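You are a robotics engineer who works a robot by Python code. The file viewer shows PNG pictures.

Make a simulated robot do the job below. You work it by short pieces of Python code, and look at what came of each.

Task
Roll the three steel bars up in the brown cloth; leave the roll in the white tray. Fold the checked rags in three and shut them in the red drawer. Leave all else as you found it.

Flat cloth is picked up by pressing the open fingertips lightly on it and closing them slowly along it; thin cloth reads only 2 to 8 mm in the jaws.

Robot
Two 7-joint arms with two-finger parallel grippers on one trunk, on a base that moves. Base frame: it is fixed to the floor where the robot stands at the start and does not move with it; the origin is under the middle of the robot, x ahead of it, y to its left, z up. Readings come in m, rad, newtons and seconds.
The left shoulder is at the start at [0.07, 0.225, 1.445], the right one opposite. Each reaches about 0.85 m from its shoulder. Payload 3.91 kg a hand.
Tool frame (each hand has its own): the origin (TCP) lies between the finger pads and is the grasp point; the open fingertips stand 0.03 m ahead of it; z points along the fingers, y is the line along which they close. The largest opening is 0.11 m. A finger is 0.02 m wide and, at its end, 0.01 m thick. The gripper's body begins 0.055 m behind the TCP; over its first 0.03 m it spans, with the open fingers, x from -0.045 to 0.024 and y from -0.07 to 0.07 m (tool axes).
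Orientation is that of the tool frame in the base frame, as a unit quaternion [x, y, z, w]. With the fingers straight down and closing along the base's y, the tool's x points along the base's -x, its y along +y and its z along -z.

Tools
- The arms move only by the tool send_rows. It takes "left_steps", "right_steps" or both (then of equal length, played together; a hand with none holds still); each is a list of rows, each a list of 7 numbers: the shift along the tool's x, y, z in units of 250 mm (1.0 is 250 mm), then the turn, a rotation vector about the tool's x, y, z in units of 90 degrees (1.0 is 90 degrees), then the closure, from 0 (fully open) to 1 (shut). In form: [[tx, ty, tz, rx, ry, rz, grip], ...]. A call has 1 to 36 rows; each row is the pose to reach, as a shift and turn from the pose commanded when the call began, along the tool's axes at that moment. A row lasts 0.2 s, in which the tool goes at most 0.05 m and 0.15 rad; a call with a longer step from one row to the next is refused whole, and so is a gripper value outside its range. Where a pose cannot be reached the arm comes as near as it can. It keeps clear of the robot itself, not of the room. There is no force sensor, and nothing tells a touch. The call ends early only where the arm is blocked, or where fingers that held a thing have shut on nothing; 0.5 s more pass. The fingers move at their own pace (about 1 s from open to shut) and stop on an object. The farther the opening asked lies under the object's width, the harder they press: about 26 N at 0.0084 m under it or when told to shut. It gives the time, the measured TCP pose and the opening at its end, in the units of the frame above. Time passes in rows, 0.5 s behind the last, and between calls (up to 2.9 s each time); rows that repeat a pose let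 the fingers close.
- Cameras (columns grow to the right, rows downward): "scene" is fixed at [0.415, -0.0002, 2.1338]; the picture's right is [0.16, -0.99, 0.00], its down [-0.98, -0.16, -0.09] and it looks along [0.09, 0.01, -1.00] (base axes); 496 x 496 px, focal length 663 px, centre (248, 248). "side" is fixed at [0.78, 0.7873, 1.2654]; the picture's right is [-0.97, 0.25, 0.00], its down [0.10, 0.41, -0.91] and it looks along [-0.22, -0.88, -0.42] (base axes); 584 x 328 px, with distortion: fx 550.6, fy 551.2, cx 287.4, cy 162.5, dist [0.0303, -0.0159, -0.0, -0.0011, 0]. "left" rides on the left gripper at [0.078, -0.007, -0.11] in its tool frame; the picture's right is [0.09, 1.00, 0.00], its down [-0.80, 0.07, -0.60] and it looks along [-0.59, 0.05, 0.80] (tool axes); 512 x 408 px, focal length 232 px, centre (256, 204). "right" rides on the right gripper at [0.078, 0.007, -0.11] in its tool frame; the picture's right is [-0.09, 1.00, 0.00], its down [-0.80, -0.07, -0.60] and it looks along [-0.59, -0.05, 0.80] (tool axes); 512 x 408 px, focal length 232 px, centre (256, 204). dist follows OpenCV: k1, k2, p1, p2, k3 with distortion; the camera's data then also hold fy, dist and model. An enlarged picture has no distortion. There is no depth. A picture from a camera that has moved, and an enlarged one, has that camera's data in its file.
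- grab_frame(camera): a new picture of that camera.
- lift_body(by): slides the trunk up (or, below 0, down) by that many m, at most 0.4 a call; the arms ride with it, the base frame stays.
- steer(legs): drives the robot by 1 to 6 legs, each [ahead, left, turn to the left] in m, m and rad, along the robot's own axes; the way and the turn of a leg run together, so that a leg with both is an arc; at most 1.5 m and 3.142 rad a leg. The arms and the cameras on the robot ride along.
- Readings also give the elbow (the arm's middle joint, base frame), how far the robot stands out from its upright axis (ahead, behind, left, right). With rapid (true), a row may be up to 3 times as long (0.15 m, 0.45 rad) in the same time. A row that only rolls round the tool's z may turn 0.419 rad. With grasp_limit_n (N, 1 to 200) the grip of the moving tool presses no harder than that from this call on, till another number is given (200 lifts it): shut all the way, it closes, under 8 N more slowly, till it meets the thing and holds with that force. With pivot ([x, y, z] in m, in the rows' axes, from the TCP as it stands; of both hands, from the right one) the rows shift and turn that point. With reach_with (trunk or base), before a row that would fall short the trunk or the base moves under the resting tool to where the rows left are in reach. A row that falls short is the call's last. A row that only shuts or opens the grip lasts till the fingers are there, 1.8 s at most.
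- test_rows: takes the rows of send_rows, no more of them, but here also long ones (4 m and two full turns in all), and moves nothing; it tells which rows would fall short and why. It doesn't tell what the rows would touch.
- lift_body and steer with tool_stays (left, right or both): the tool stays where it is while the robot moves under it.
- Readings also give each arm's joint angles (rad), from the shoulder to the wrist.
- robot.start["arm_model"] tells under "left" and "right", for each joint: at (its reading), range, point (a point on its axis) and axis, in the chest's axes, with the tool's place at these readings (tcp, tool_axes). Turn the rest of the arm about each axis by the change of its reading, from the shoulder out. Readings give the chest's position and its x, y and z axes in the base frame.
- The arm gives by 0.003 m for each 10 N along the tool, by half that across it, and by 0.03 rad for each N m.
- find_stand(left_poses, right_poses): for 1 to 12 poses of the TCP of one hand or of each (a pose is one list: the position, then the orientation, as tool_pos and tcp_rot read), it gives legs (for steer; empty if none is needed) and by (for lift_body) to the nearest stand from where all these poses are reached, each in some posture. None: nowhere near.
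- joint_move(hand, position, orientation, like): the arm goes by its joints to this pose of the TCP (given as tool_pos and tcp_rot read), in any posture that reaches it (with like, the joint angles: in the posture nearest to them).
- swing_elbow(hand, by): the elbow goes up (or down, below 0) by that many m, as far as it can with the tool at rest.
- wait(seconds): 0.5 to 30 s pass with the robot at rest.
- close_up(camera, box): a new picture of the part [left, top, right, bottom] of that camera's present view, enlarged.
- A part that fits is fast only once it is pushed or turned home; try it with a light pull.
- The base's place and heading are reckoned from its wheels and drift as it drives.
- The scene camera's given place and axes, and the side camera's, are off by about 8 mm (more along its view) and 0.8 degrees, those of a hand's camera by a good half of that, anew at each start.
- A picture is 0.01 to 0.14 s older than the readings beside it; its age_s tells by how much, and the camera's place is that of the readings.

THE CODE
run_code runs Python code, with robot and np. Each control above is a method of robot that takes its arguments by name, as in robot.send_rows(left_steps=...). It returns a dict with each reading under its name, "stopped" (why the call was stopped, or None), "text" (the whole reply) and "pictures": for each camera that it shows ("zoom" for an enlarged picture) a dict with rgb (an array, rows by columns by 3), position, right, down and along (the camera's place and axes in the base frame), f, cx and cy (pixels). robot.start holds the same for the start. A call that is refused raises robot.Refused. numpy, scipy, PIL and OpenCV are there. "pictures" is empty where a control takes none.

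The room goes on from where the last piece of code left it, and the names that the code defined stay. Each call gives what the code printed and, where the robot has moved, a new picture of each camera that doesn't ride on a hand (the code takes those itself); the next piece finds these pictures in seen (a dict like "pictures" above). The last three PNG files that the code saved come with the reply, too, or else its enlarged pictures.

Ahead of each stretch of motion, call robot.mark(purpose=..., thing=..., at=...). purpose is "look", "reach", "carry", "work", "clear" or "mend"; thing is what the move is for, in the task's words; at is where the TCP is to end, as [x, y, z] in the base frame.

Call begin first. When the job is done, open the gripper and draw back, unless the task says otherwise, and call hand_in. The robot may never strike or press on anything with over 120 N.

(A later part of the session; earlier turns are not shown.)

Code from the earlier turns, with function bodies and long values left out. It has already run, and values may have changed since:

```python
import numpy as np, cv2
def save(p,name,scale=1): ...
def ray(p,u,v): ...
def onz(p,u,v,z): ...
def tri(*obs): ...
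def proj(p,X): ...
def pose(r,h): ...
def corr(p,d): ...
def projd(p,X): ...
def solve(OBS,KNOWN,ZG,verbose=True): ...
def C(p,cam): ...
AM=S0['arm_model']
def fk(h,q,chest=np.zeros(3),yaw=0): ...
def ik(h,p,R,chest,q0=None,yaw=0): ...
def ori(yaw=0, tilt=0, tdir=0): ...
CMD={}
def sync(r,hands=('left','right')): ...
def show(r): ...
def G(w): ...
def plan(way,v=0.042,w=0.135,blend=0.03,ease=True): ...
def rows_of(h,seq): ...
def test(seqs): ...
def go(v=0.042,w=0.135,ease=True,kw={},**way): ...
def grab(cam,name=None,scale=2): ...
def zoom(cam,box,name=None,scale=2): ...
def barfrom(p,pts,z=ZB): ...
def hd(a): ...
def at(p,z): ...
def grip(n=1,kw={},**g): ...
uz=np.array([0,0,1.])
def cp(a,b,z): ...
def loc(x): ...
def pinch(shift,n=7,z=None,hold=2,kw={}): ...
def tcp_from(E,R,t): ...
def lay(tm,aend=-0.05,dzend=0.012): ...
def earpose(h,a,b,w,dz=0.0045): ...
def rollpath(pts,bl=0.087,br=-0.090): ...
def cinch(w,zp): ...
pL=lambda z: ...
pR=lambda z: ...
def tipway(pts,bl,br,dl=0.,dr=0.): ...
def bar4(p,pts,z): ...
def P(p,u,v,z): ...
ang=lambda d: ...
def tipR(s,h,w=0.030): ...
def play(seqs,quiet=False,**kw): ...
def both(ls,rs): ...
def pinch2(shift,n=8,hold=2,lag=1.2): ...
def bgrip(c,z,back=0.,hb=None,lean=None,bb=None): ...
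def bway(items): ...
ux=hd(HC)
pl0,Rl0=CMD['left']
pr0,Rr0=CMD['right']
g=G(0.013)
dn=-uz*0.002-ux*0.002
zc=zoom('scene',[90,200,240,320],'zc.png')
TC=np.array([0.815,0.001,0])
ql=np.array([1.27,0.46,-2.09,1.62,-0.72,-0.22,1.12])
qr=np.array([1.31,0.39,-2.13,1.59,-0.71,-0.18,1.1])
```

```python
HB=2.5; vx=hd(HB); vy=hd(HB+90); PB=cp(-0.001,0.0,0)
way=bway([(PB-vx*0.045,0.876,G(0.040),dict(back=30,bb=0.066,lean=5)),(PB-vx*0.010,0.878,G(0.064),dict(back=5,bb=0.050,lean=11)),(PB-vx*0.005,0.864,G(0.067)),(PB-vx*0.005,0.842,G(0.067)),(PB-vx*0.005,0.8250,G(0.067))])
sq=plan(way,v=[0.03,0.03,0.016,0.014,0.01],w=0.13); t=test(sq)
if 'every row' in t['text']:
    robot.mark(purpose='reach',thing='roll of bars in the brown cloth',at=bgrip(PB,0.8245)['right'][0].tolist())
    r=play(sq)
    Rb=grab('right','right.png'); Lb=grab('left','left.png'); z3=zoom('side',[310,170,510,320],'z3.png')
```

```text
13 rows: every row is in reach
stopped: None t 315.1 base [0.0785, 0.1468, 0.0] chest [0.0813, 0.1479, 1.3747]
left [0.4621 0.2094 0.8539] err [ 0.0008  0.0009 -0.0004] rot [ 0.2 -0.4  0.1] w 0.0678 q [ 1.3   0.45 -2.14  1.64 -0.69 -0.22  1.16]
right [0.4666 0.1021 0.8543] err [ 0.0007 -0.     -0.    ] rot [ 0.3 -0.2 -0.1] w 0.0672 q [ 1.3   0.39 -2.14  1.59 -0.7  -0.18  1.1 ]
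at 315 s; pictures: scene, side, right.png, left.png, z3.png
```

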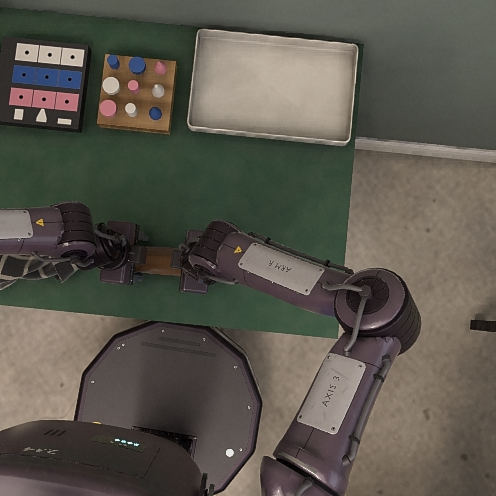

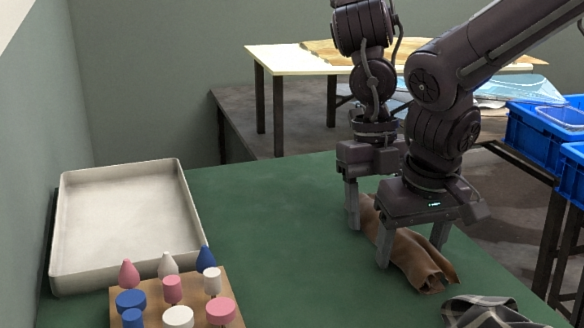

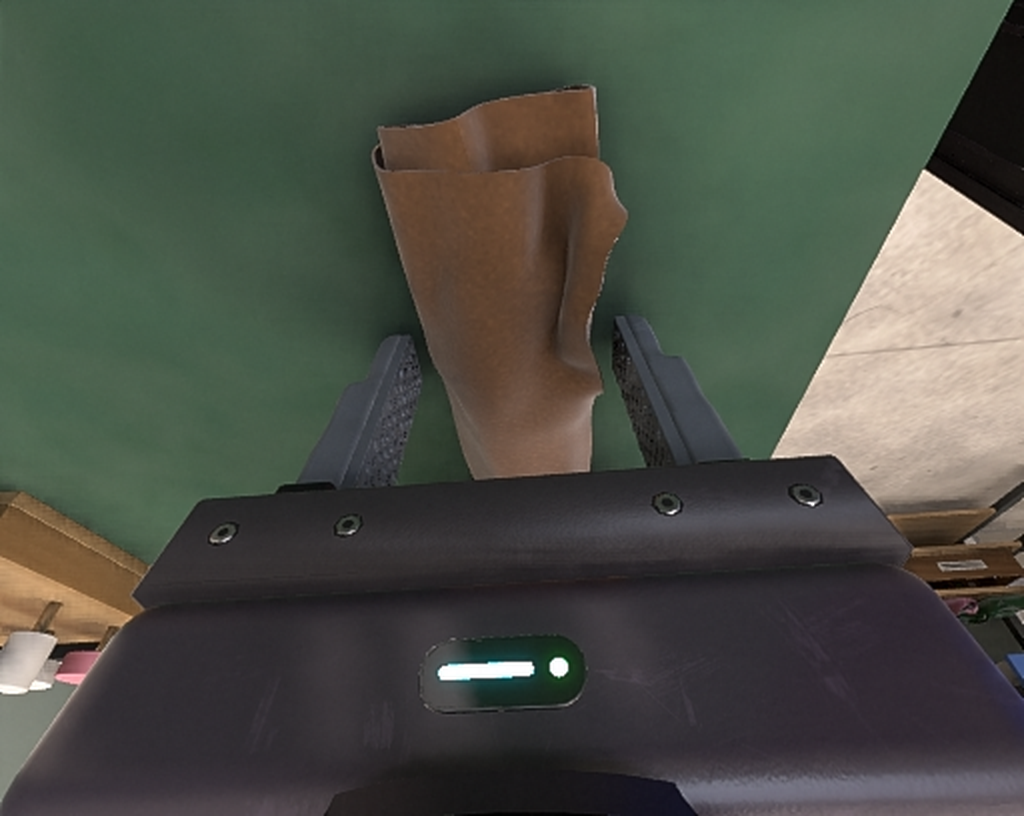

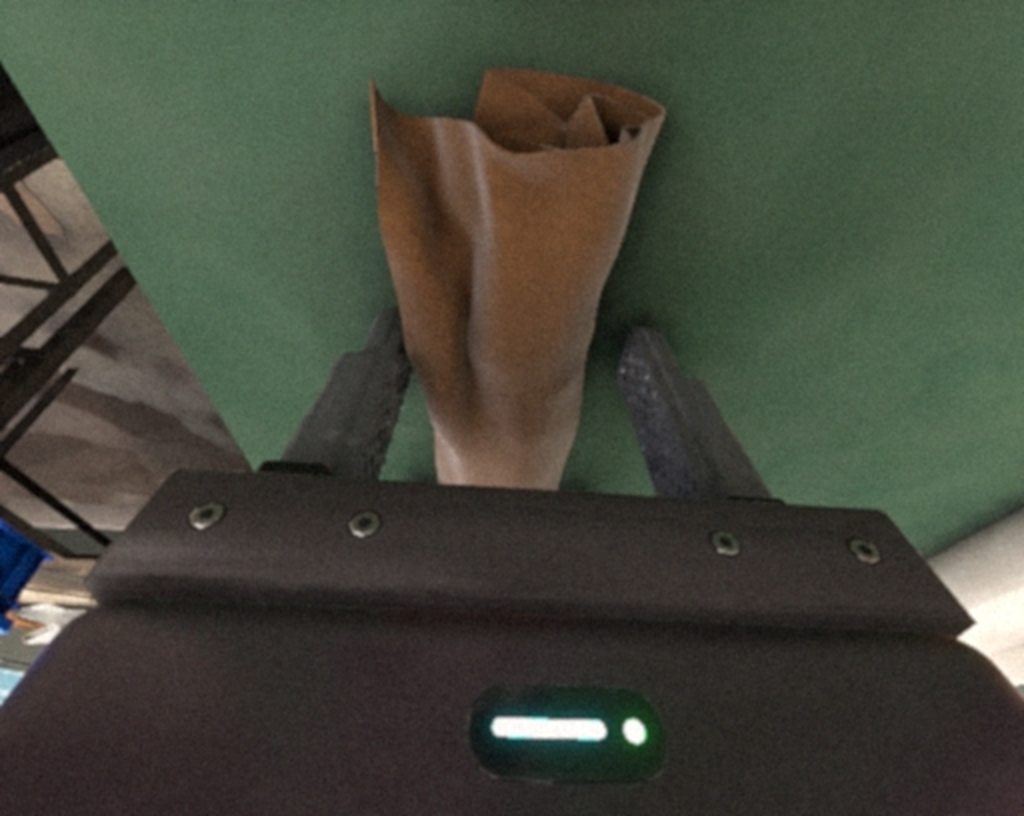

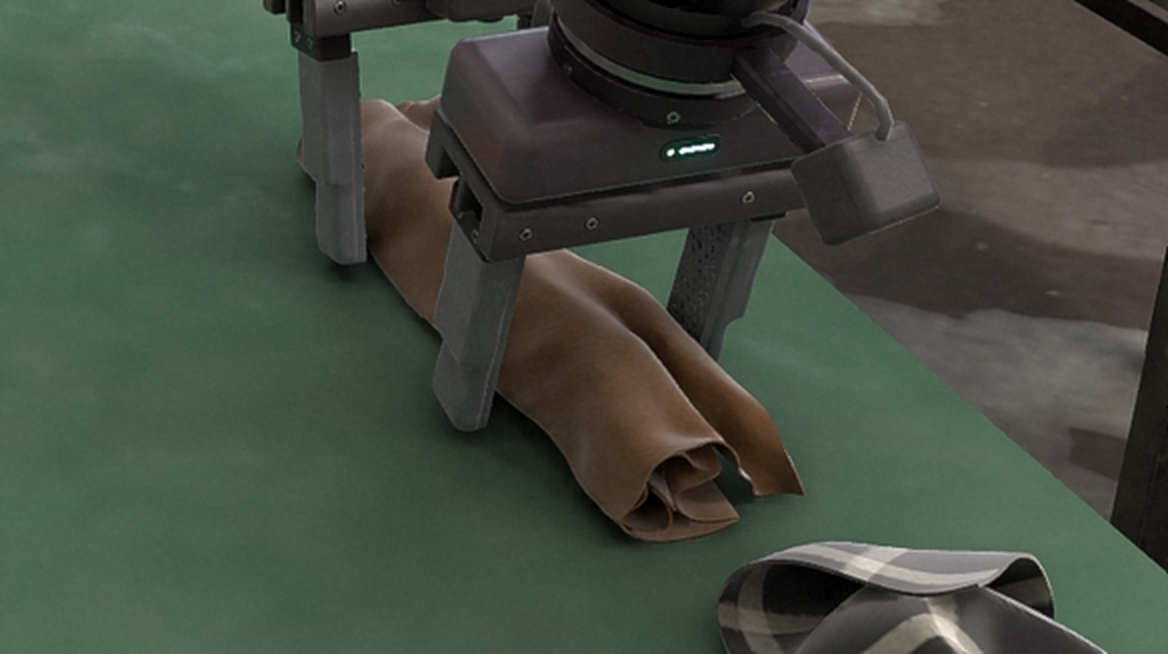

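```python
robot.mark(purpose='work',thing='brown cloth',at=bgrip(PB,0.8245)['right'][0].tolist())
sq=bway([(PB-vx*0.007,0.838,G(0.068)),(PB-vx*0.007,0.853,G(0.068)),(PB-vx*0.004,0.862,G(0.056)),(PB+vx*0.002,0.862,G(0.047)),(PB+vx*0.002,0.858,G(0.047)),(PB+vx*0.002,0.848,G(0.047)),(PB+vx*0.002,0.838,G(0.047)),(PB+vx*0.002,0.829,G(0.047)),(PB+vx*0.002,0.8250,G(0.047))])
r=play(sq)
Rb=grab('right','right.png'); Lb=grab('left','left.png'); z3=zoom('side',[310,170,510,320],'z3.png')
```

```text
stopped: None t 317.4 base [0.0785, 0.1468, 0.0] chest [0.0804, 0.1476, 1.3746]
left [0.4699 0.2088 0.8558] err [0.0016 0.     0.0015] rot [-0.1 -0.3  0.3] w 0.0467 q [ 1.3   0.44 -2.14  1.62 -0.69 -0.2   1.15]
right [0.4733 0.1025 0.8553] err [0.0004 0.0001 0.001 ] rot [ 0.2 -0.1 -0.1] w 0.0473 q [ 1.29  0.39 -2.11  1.57 -0.72 -0.17  1.08]
at 317 s; pictures: scene, side, right.png, left.png, z3.png
```

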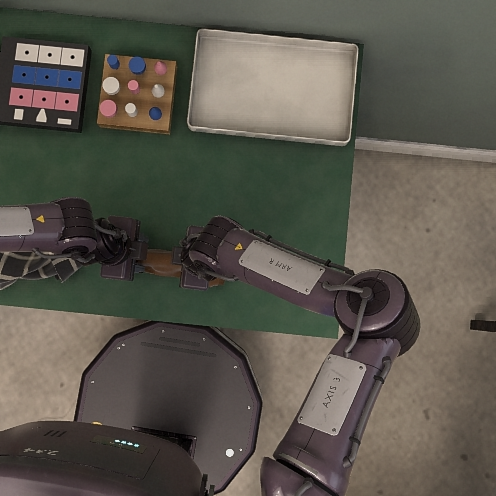

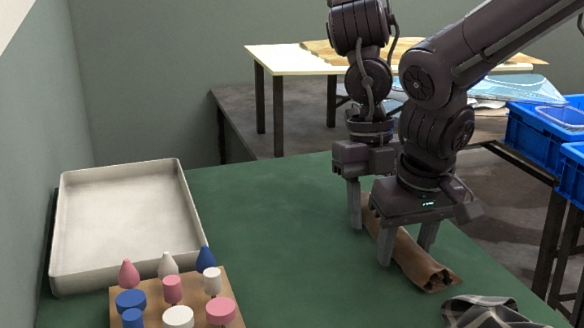

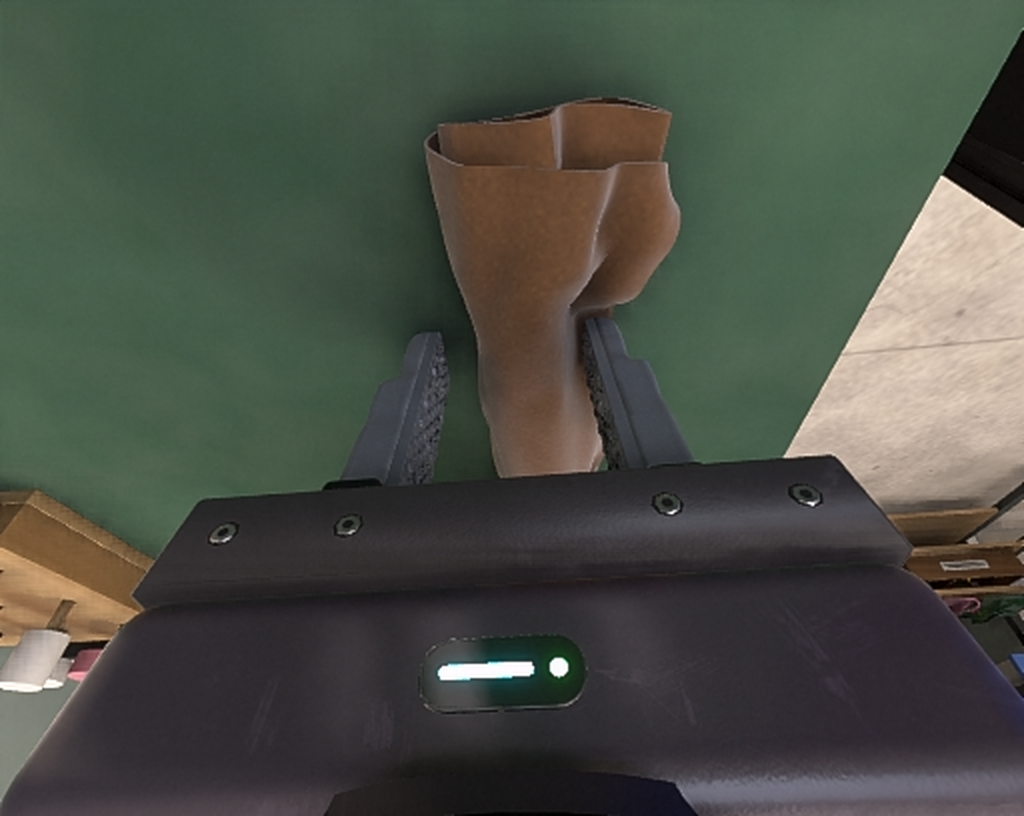

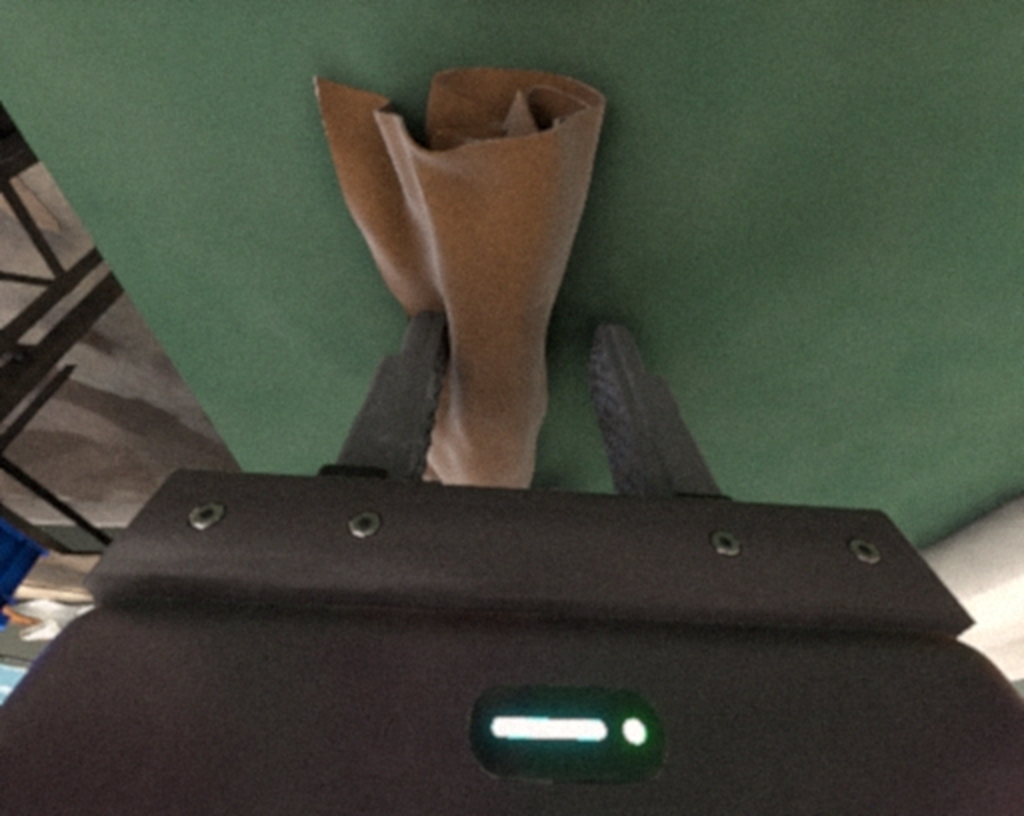

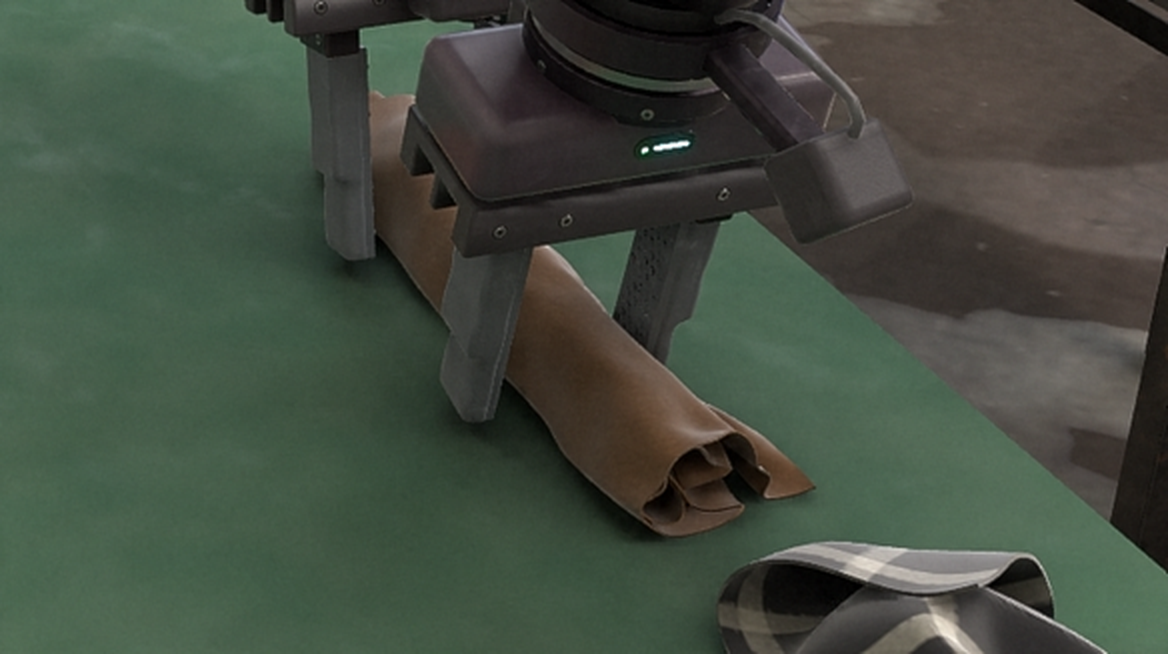

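```python
robot.mark(purpose='reach',thing='roll of bars in the brown cloth',at=bgrip(PB-vx*0.004,0.8255)['right'][0].tolist())
r=play(bway([(PB+vx*d,0.8255,G(w)) for d,w in [(0.002,0.040),(0.0,0.033),(-0.002,0.026),(-0.004,0.0),(-0.004,0.0)]]))
Rb=grab('right','right.png'); Lb=grab('left','left.png'); z3=zoom('side',[310,170,510,320],'z3.png')
```

```text
stopped: None t 319.3 base [0.0786, 0.1468, 0.0] chest [0.0809, 0.1476, 1.3746]
left [0.4637 0.2086 0.8557] err [0.0014 0.0001 0.0009] rot [ 0.1 -0.1 -0. ] w 0.0262 q [ 1.3   0.44 -2.14  1.64 -0.7  -0.21  1.16]
right [0.4682 0.1026 0.8559] err [0.0013 0.0004 0.0011] rot [ 0.2 -0.2 -0.2] w 0.0262 q [ 1.3   0.39 -2.13  1.59 -0.71 -0.18  1.1 ]
at 320 s; pictures: scene, side, right.png, left.png, z3.png
```

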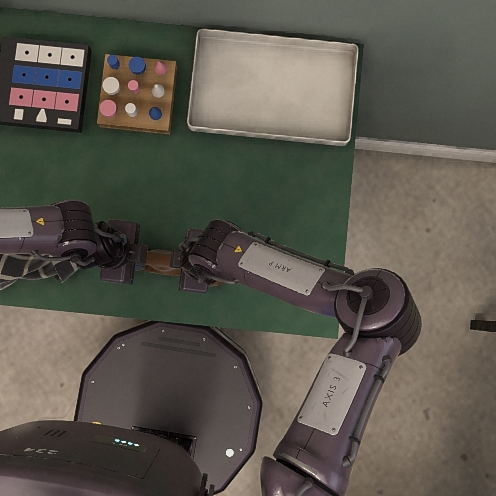

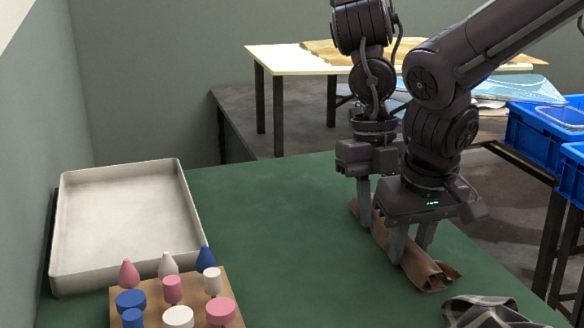

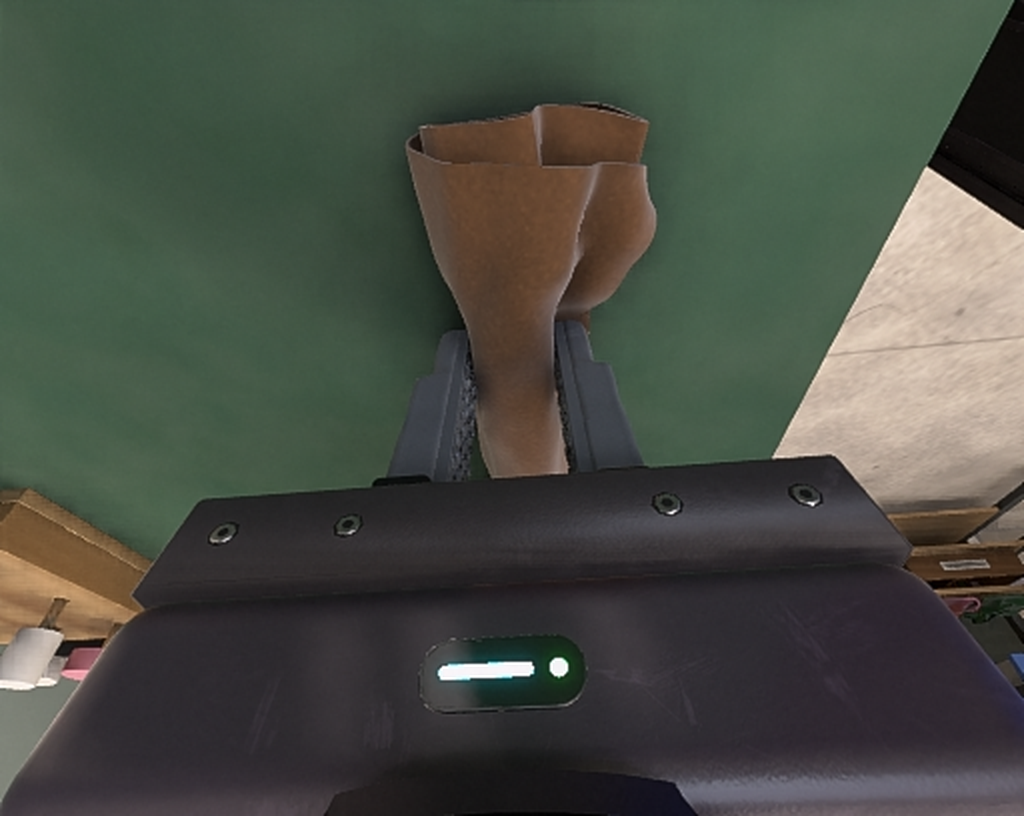

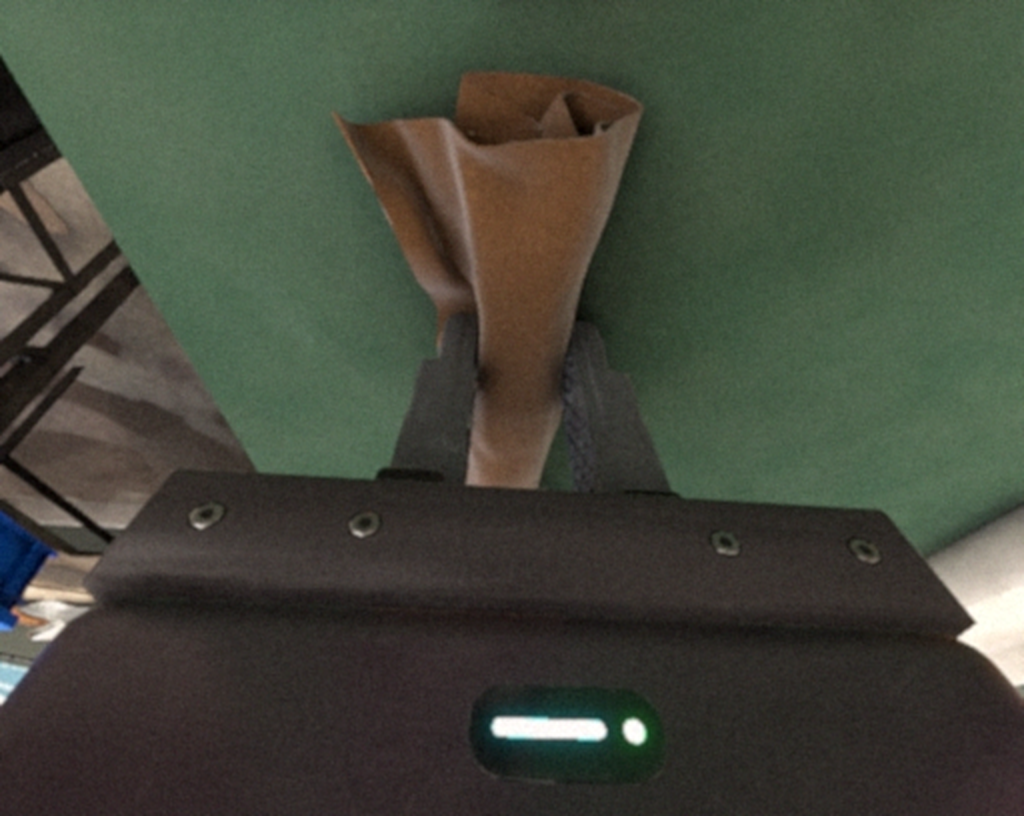

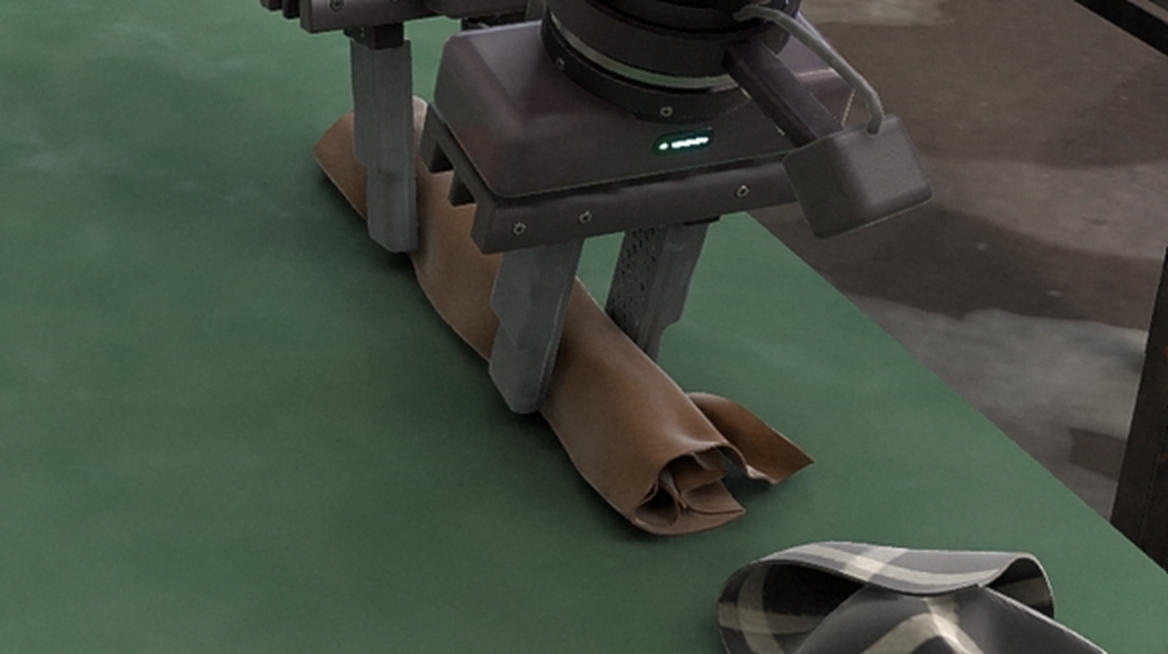

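```python
robot.mark(purpose='carry',thing='roll of bars in the brown cloth',at=[0.805,-0.052,0.86])
r=go(v=0.009,**bway([(PB-vx*0.004,0.850,1.0)]))
assert r['left_gripper_width']>0.0245 and r['right_gripper_width']>0.0245
r=robot.steer(legs=[[0.128,-0.150,0.0]]); sync(r); show(r)
Rb=grab('right','right.png'); Lb=grab('left','left.png'); z3=zoom('side',[130,110,380,300],'z3.png')
```

```text
stopped: None t 321.5 base [0.0785, 0.1468, 0.0] chest [0.0819, 0.1478, 1.3745]
left [0.4633 0.2088 0.8778] err [ 0.001   0.0003 -0.0015] rot [ 0.2 -0.1  0. ] w 0.0185 q [ 1.34  0.47 -2.12  1.7  -0.74 -0.22  1.19]
right [0.468  0.1022 0.8788] err [ 0.0011  0.     -0.0005] rot [ 0.1 -0.  -0.1] w 0.0184 q [ 1.34  0.42 -2.11  1.66 -0.76 -0.18  1.13]
Traceback (most recent call last):
  File "code118", line 3, in <module>
    assert r['left_gripper_width']>0.0245 and r['right_gripper_width']>0.0245
           ^^^^^^^^^^^^^^^^^^^^^^^^^^^^^^^^^^^^^^^^^^^^^^^^^^^^^^^^^^^^^^^^^^
AssertionError
at 322 s; pictures: scene, side
```

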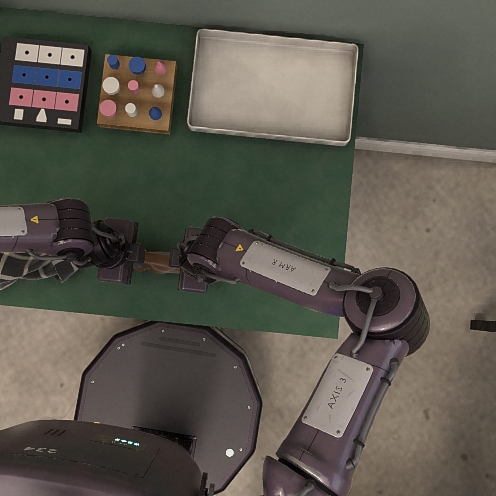

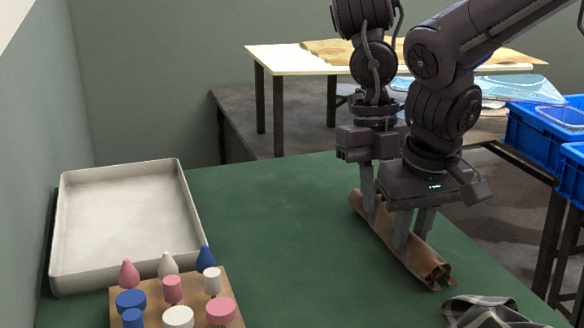

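```python
Rb=grab('right','right.png'); Lb=grab('left','left.png'); z3=zoom('side',[320,170,480,300],'z3.png')
```

```text
at 322 s; pictures: right.png, left.png, z3.png
```

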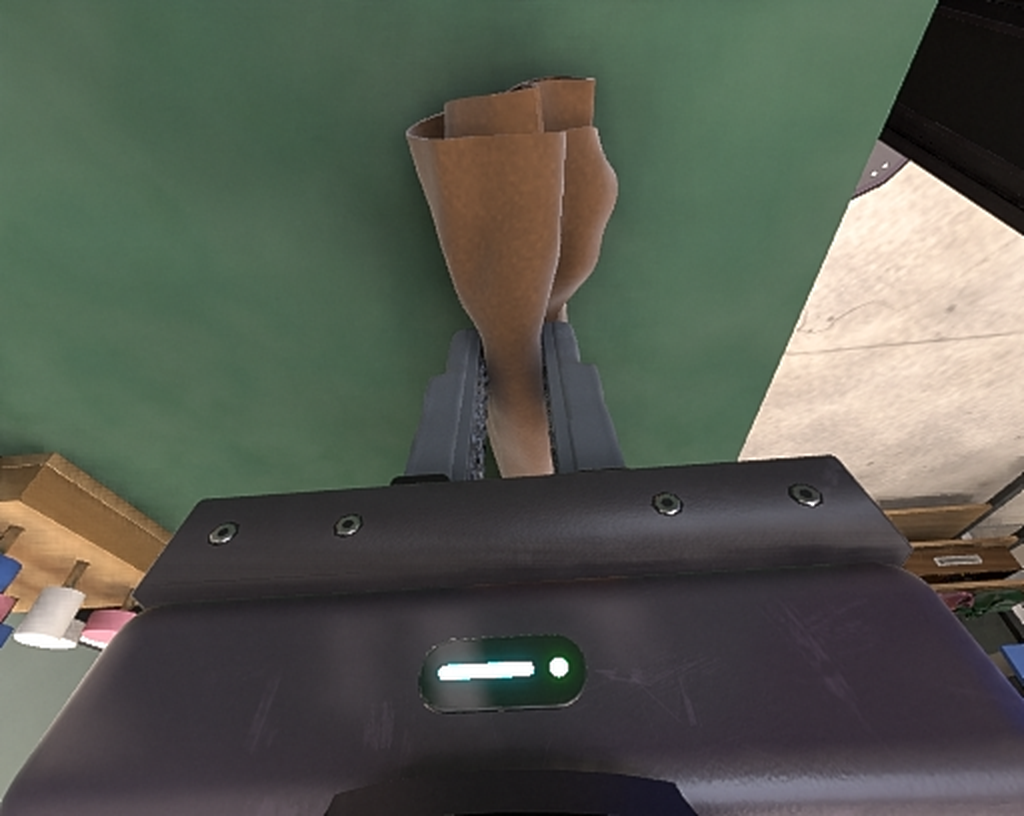

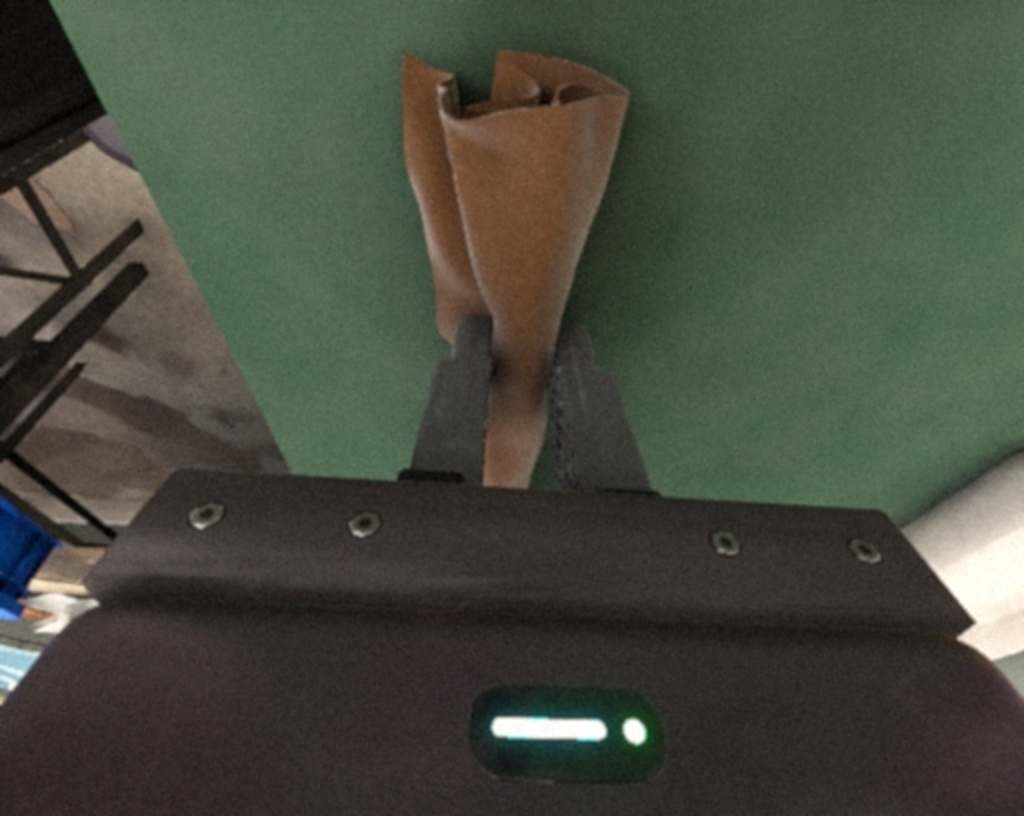

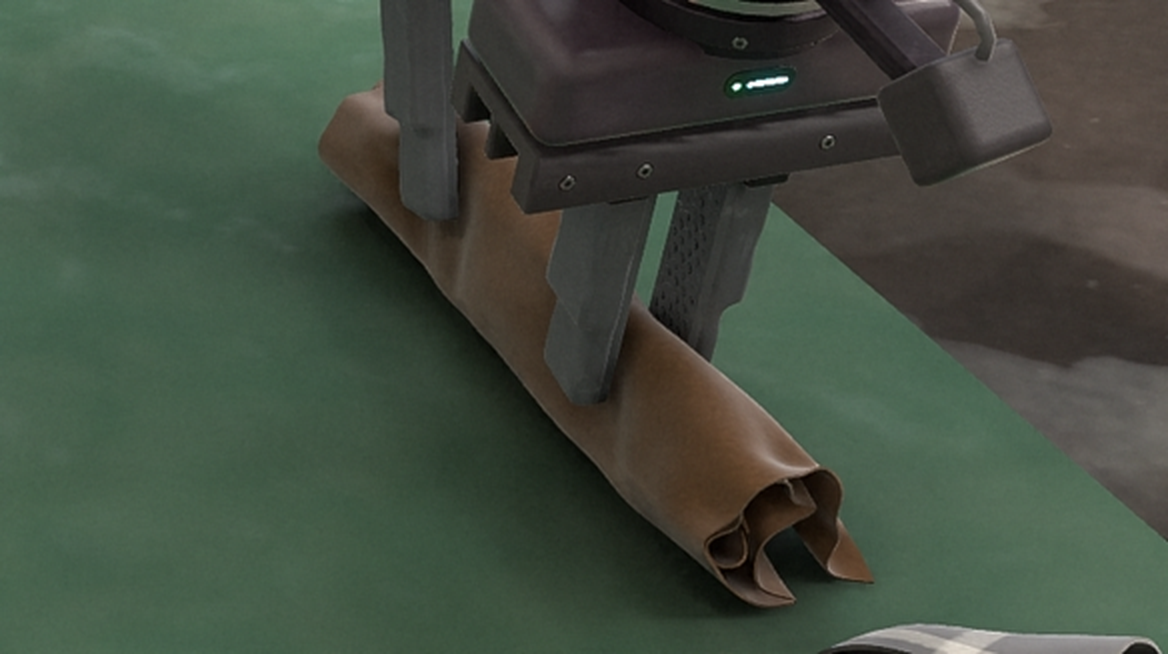

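```python
za=zoom('side',[340,200,460,290],'za.png')
r=robot.wait(seconds=2.0); show(r)
zb=zoom('side',[340,200,460,290],'zb.png')
```

```text
stopped: None t 323.5 base [0.0785, 0.1468, 0.0] chest [0.082, 0.1478, 1.3745]
left [0.4633 0.2088 0.8776] err [ 0.001   0.0003 -0.0017] rot [ 0.2 -0.1  0. ] w 0.0185 q [ 1.34  0.47 -2.12  1.7  -0.74 -0.22  1.19]
right [0.4681 0.1023 0.8787] err [ 0.0012  0.0001 -0.0006] rot [ 0.  -0.1 -0.1] w 0.0184 q [ 1.34  0.42 -2.11  1.66 -0.76 -0.18  1.13]
at 324 s; pictures: scene, side, za.png, zb.png
```

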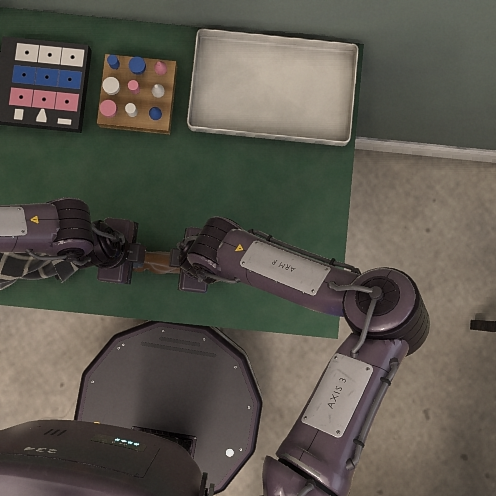

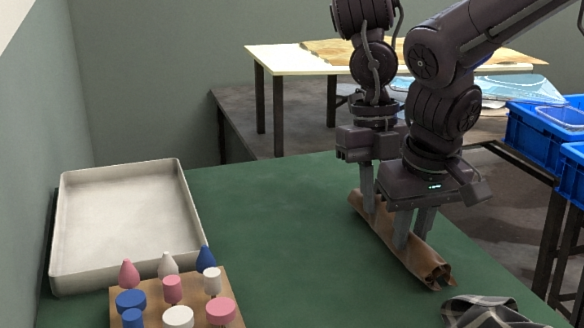

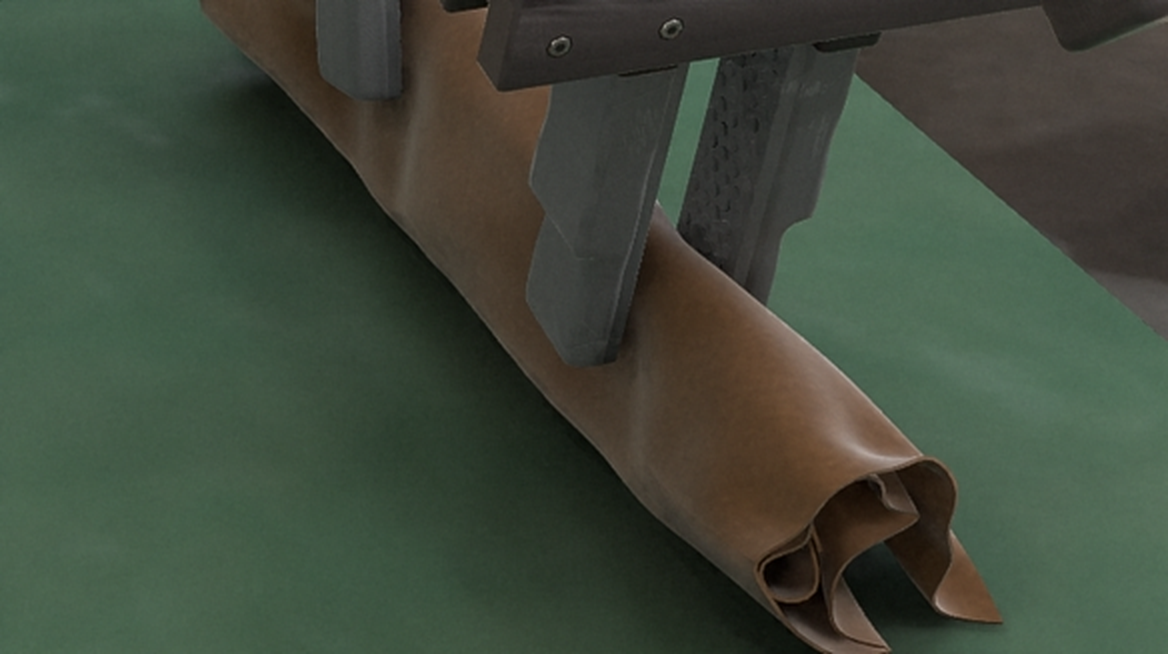

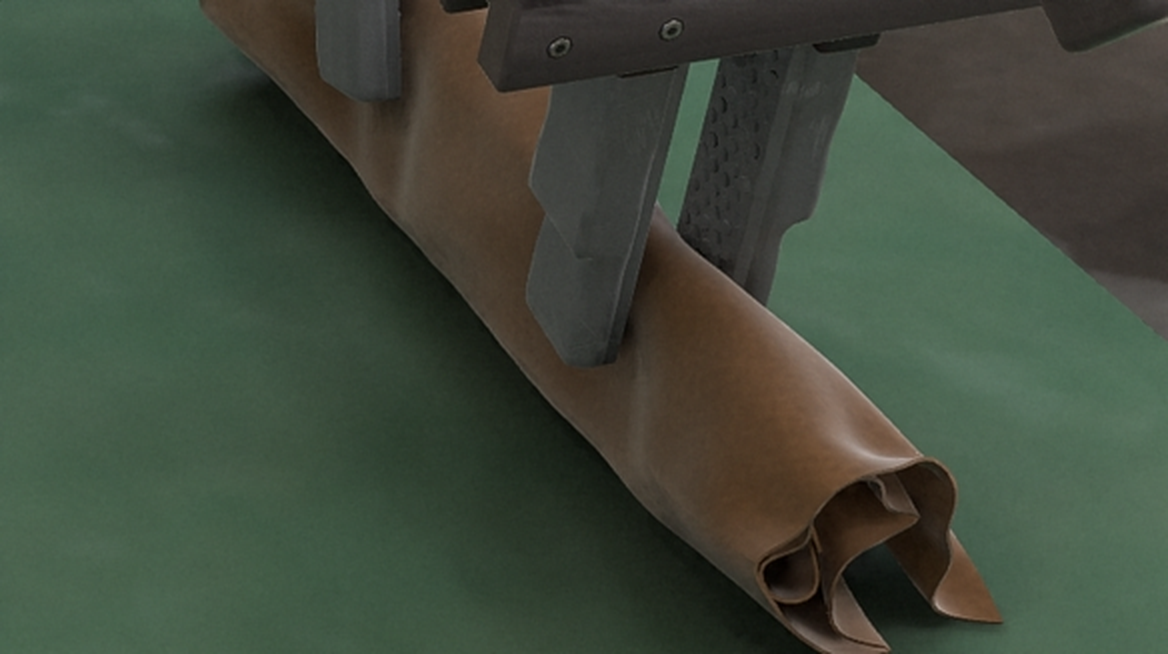

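```python
def onplane(p,u,v,p0,n):
    o=np.array(p['position']); q=onz(p,u/2,v/2,0.0); d=q-o; return o+d*((p0-o)@n)/(d@n)
for u,v in [(352,165),(450,283),(550,400),(650,508)]: print(loc(onplane(zb,u,v,PB+vx*0.008,vx)).round(4))
r=go(v=0.006,**bway([(PB-vx*0.004,0.861,1.0)]))
zb2=zoom('side',[340,200,460,290],'zb.png')
```

```text
[ 0.0075 -0.0539  0.8259]
[ 0.0071 -0.0066  0.8254]
[0.0067 0.0371 0.8256]
[0.0063 0.0764 0.8276]
stopped: None t 324.7 base [0.0785, 0.1468, 0.0] chest [0.0819, 0.1479, 1.3745]
left [0.4635 0.2086 0.8887] err [ 0.0012  0.0001 -0.0016] rot [ 0.2 -0.1  0. ] w 0.0185 q [ 1.36  0.49 -2.1   1.73 -0.77 -0.22  1.2 ]
right [0.4681 0.102  0.8897] err [ 0.0012 -0.0002 -0.0006] rot [ 0.2 -0.1 -0.1] w 0.0184 q [ 1.36  0.44 -2.09  1.69 -0.78 -0.18  1.14]
at 325 s; pictures: scene, side, zb.png
```

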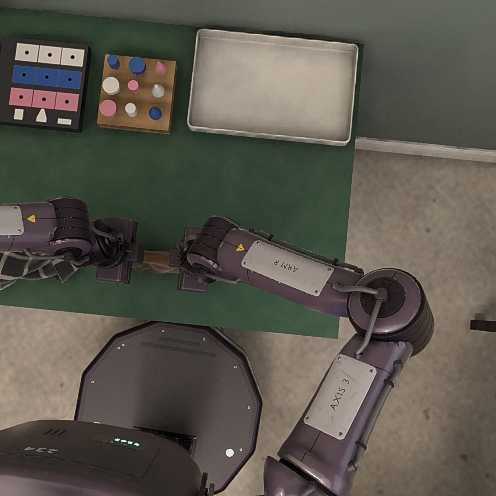

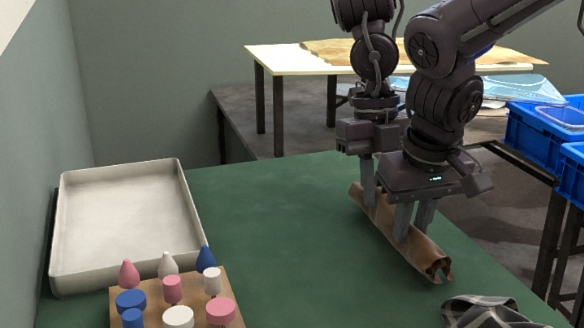

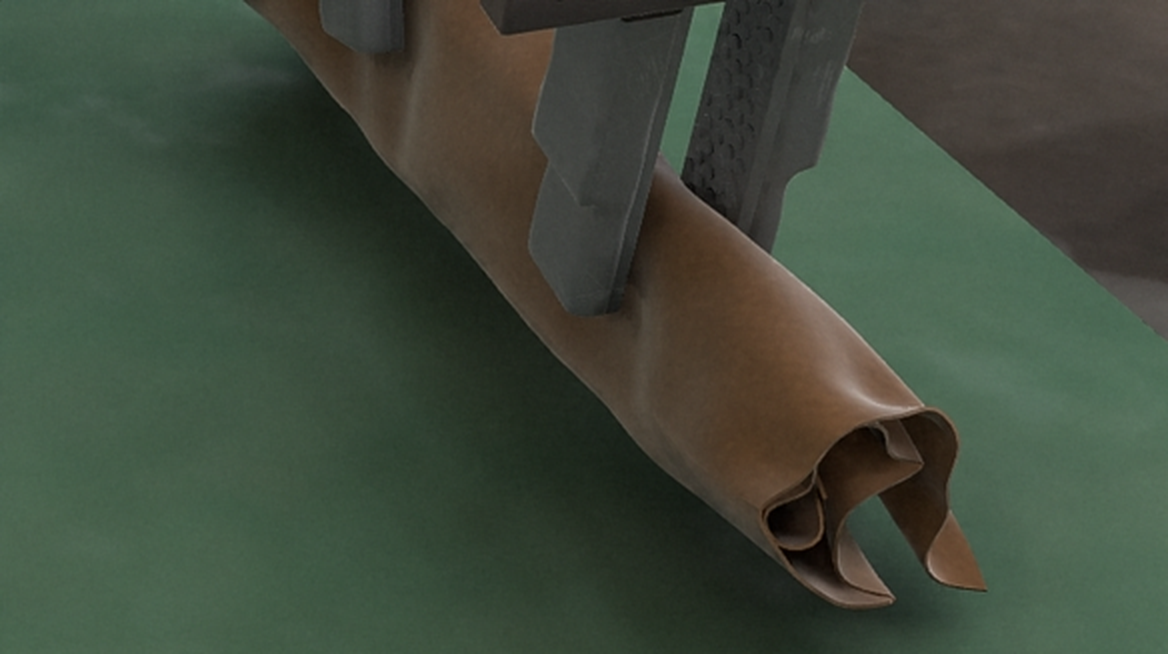

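```python
robot.mark(purpose='carry',thing='roll of bars in the brown cloth',at=[0.805,-0.052,0.875])
r=robot.steer(legs=[[0.128,-0.150,0.0]]); sync(r); show(r)
Rb=grab('right','right.png'); Lb=grab('left','left.png'); z3=zoom('side',[130,110,380,300],'z3.png')
```

```text
stopped: None t 332.3 base [0.1986, -0.0135, 0.0] chest [0.2079, -0.0058, 1.3746]
left [0.5894 0.0551 0.8897] err [0. 0. 0.] rot [0. 0. 0.] w 0.0185 q [ 1.36  0.49 -2.1   1.74 -0.77 -0.22  1.21]
right [ 0.594  -0.0515  0.8905] err [0. 0. 0.] rot [0. 0. 0.] w 0.0184 q [ 1.36  0.44 -2.09  1.69 -0.78 -0.18  1.14]
at 332 s; pictures: scene, side, right.png, left.png, z3.png
```

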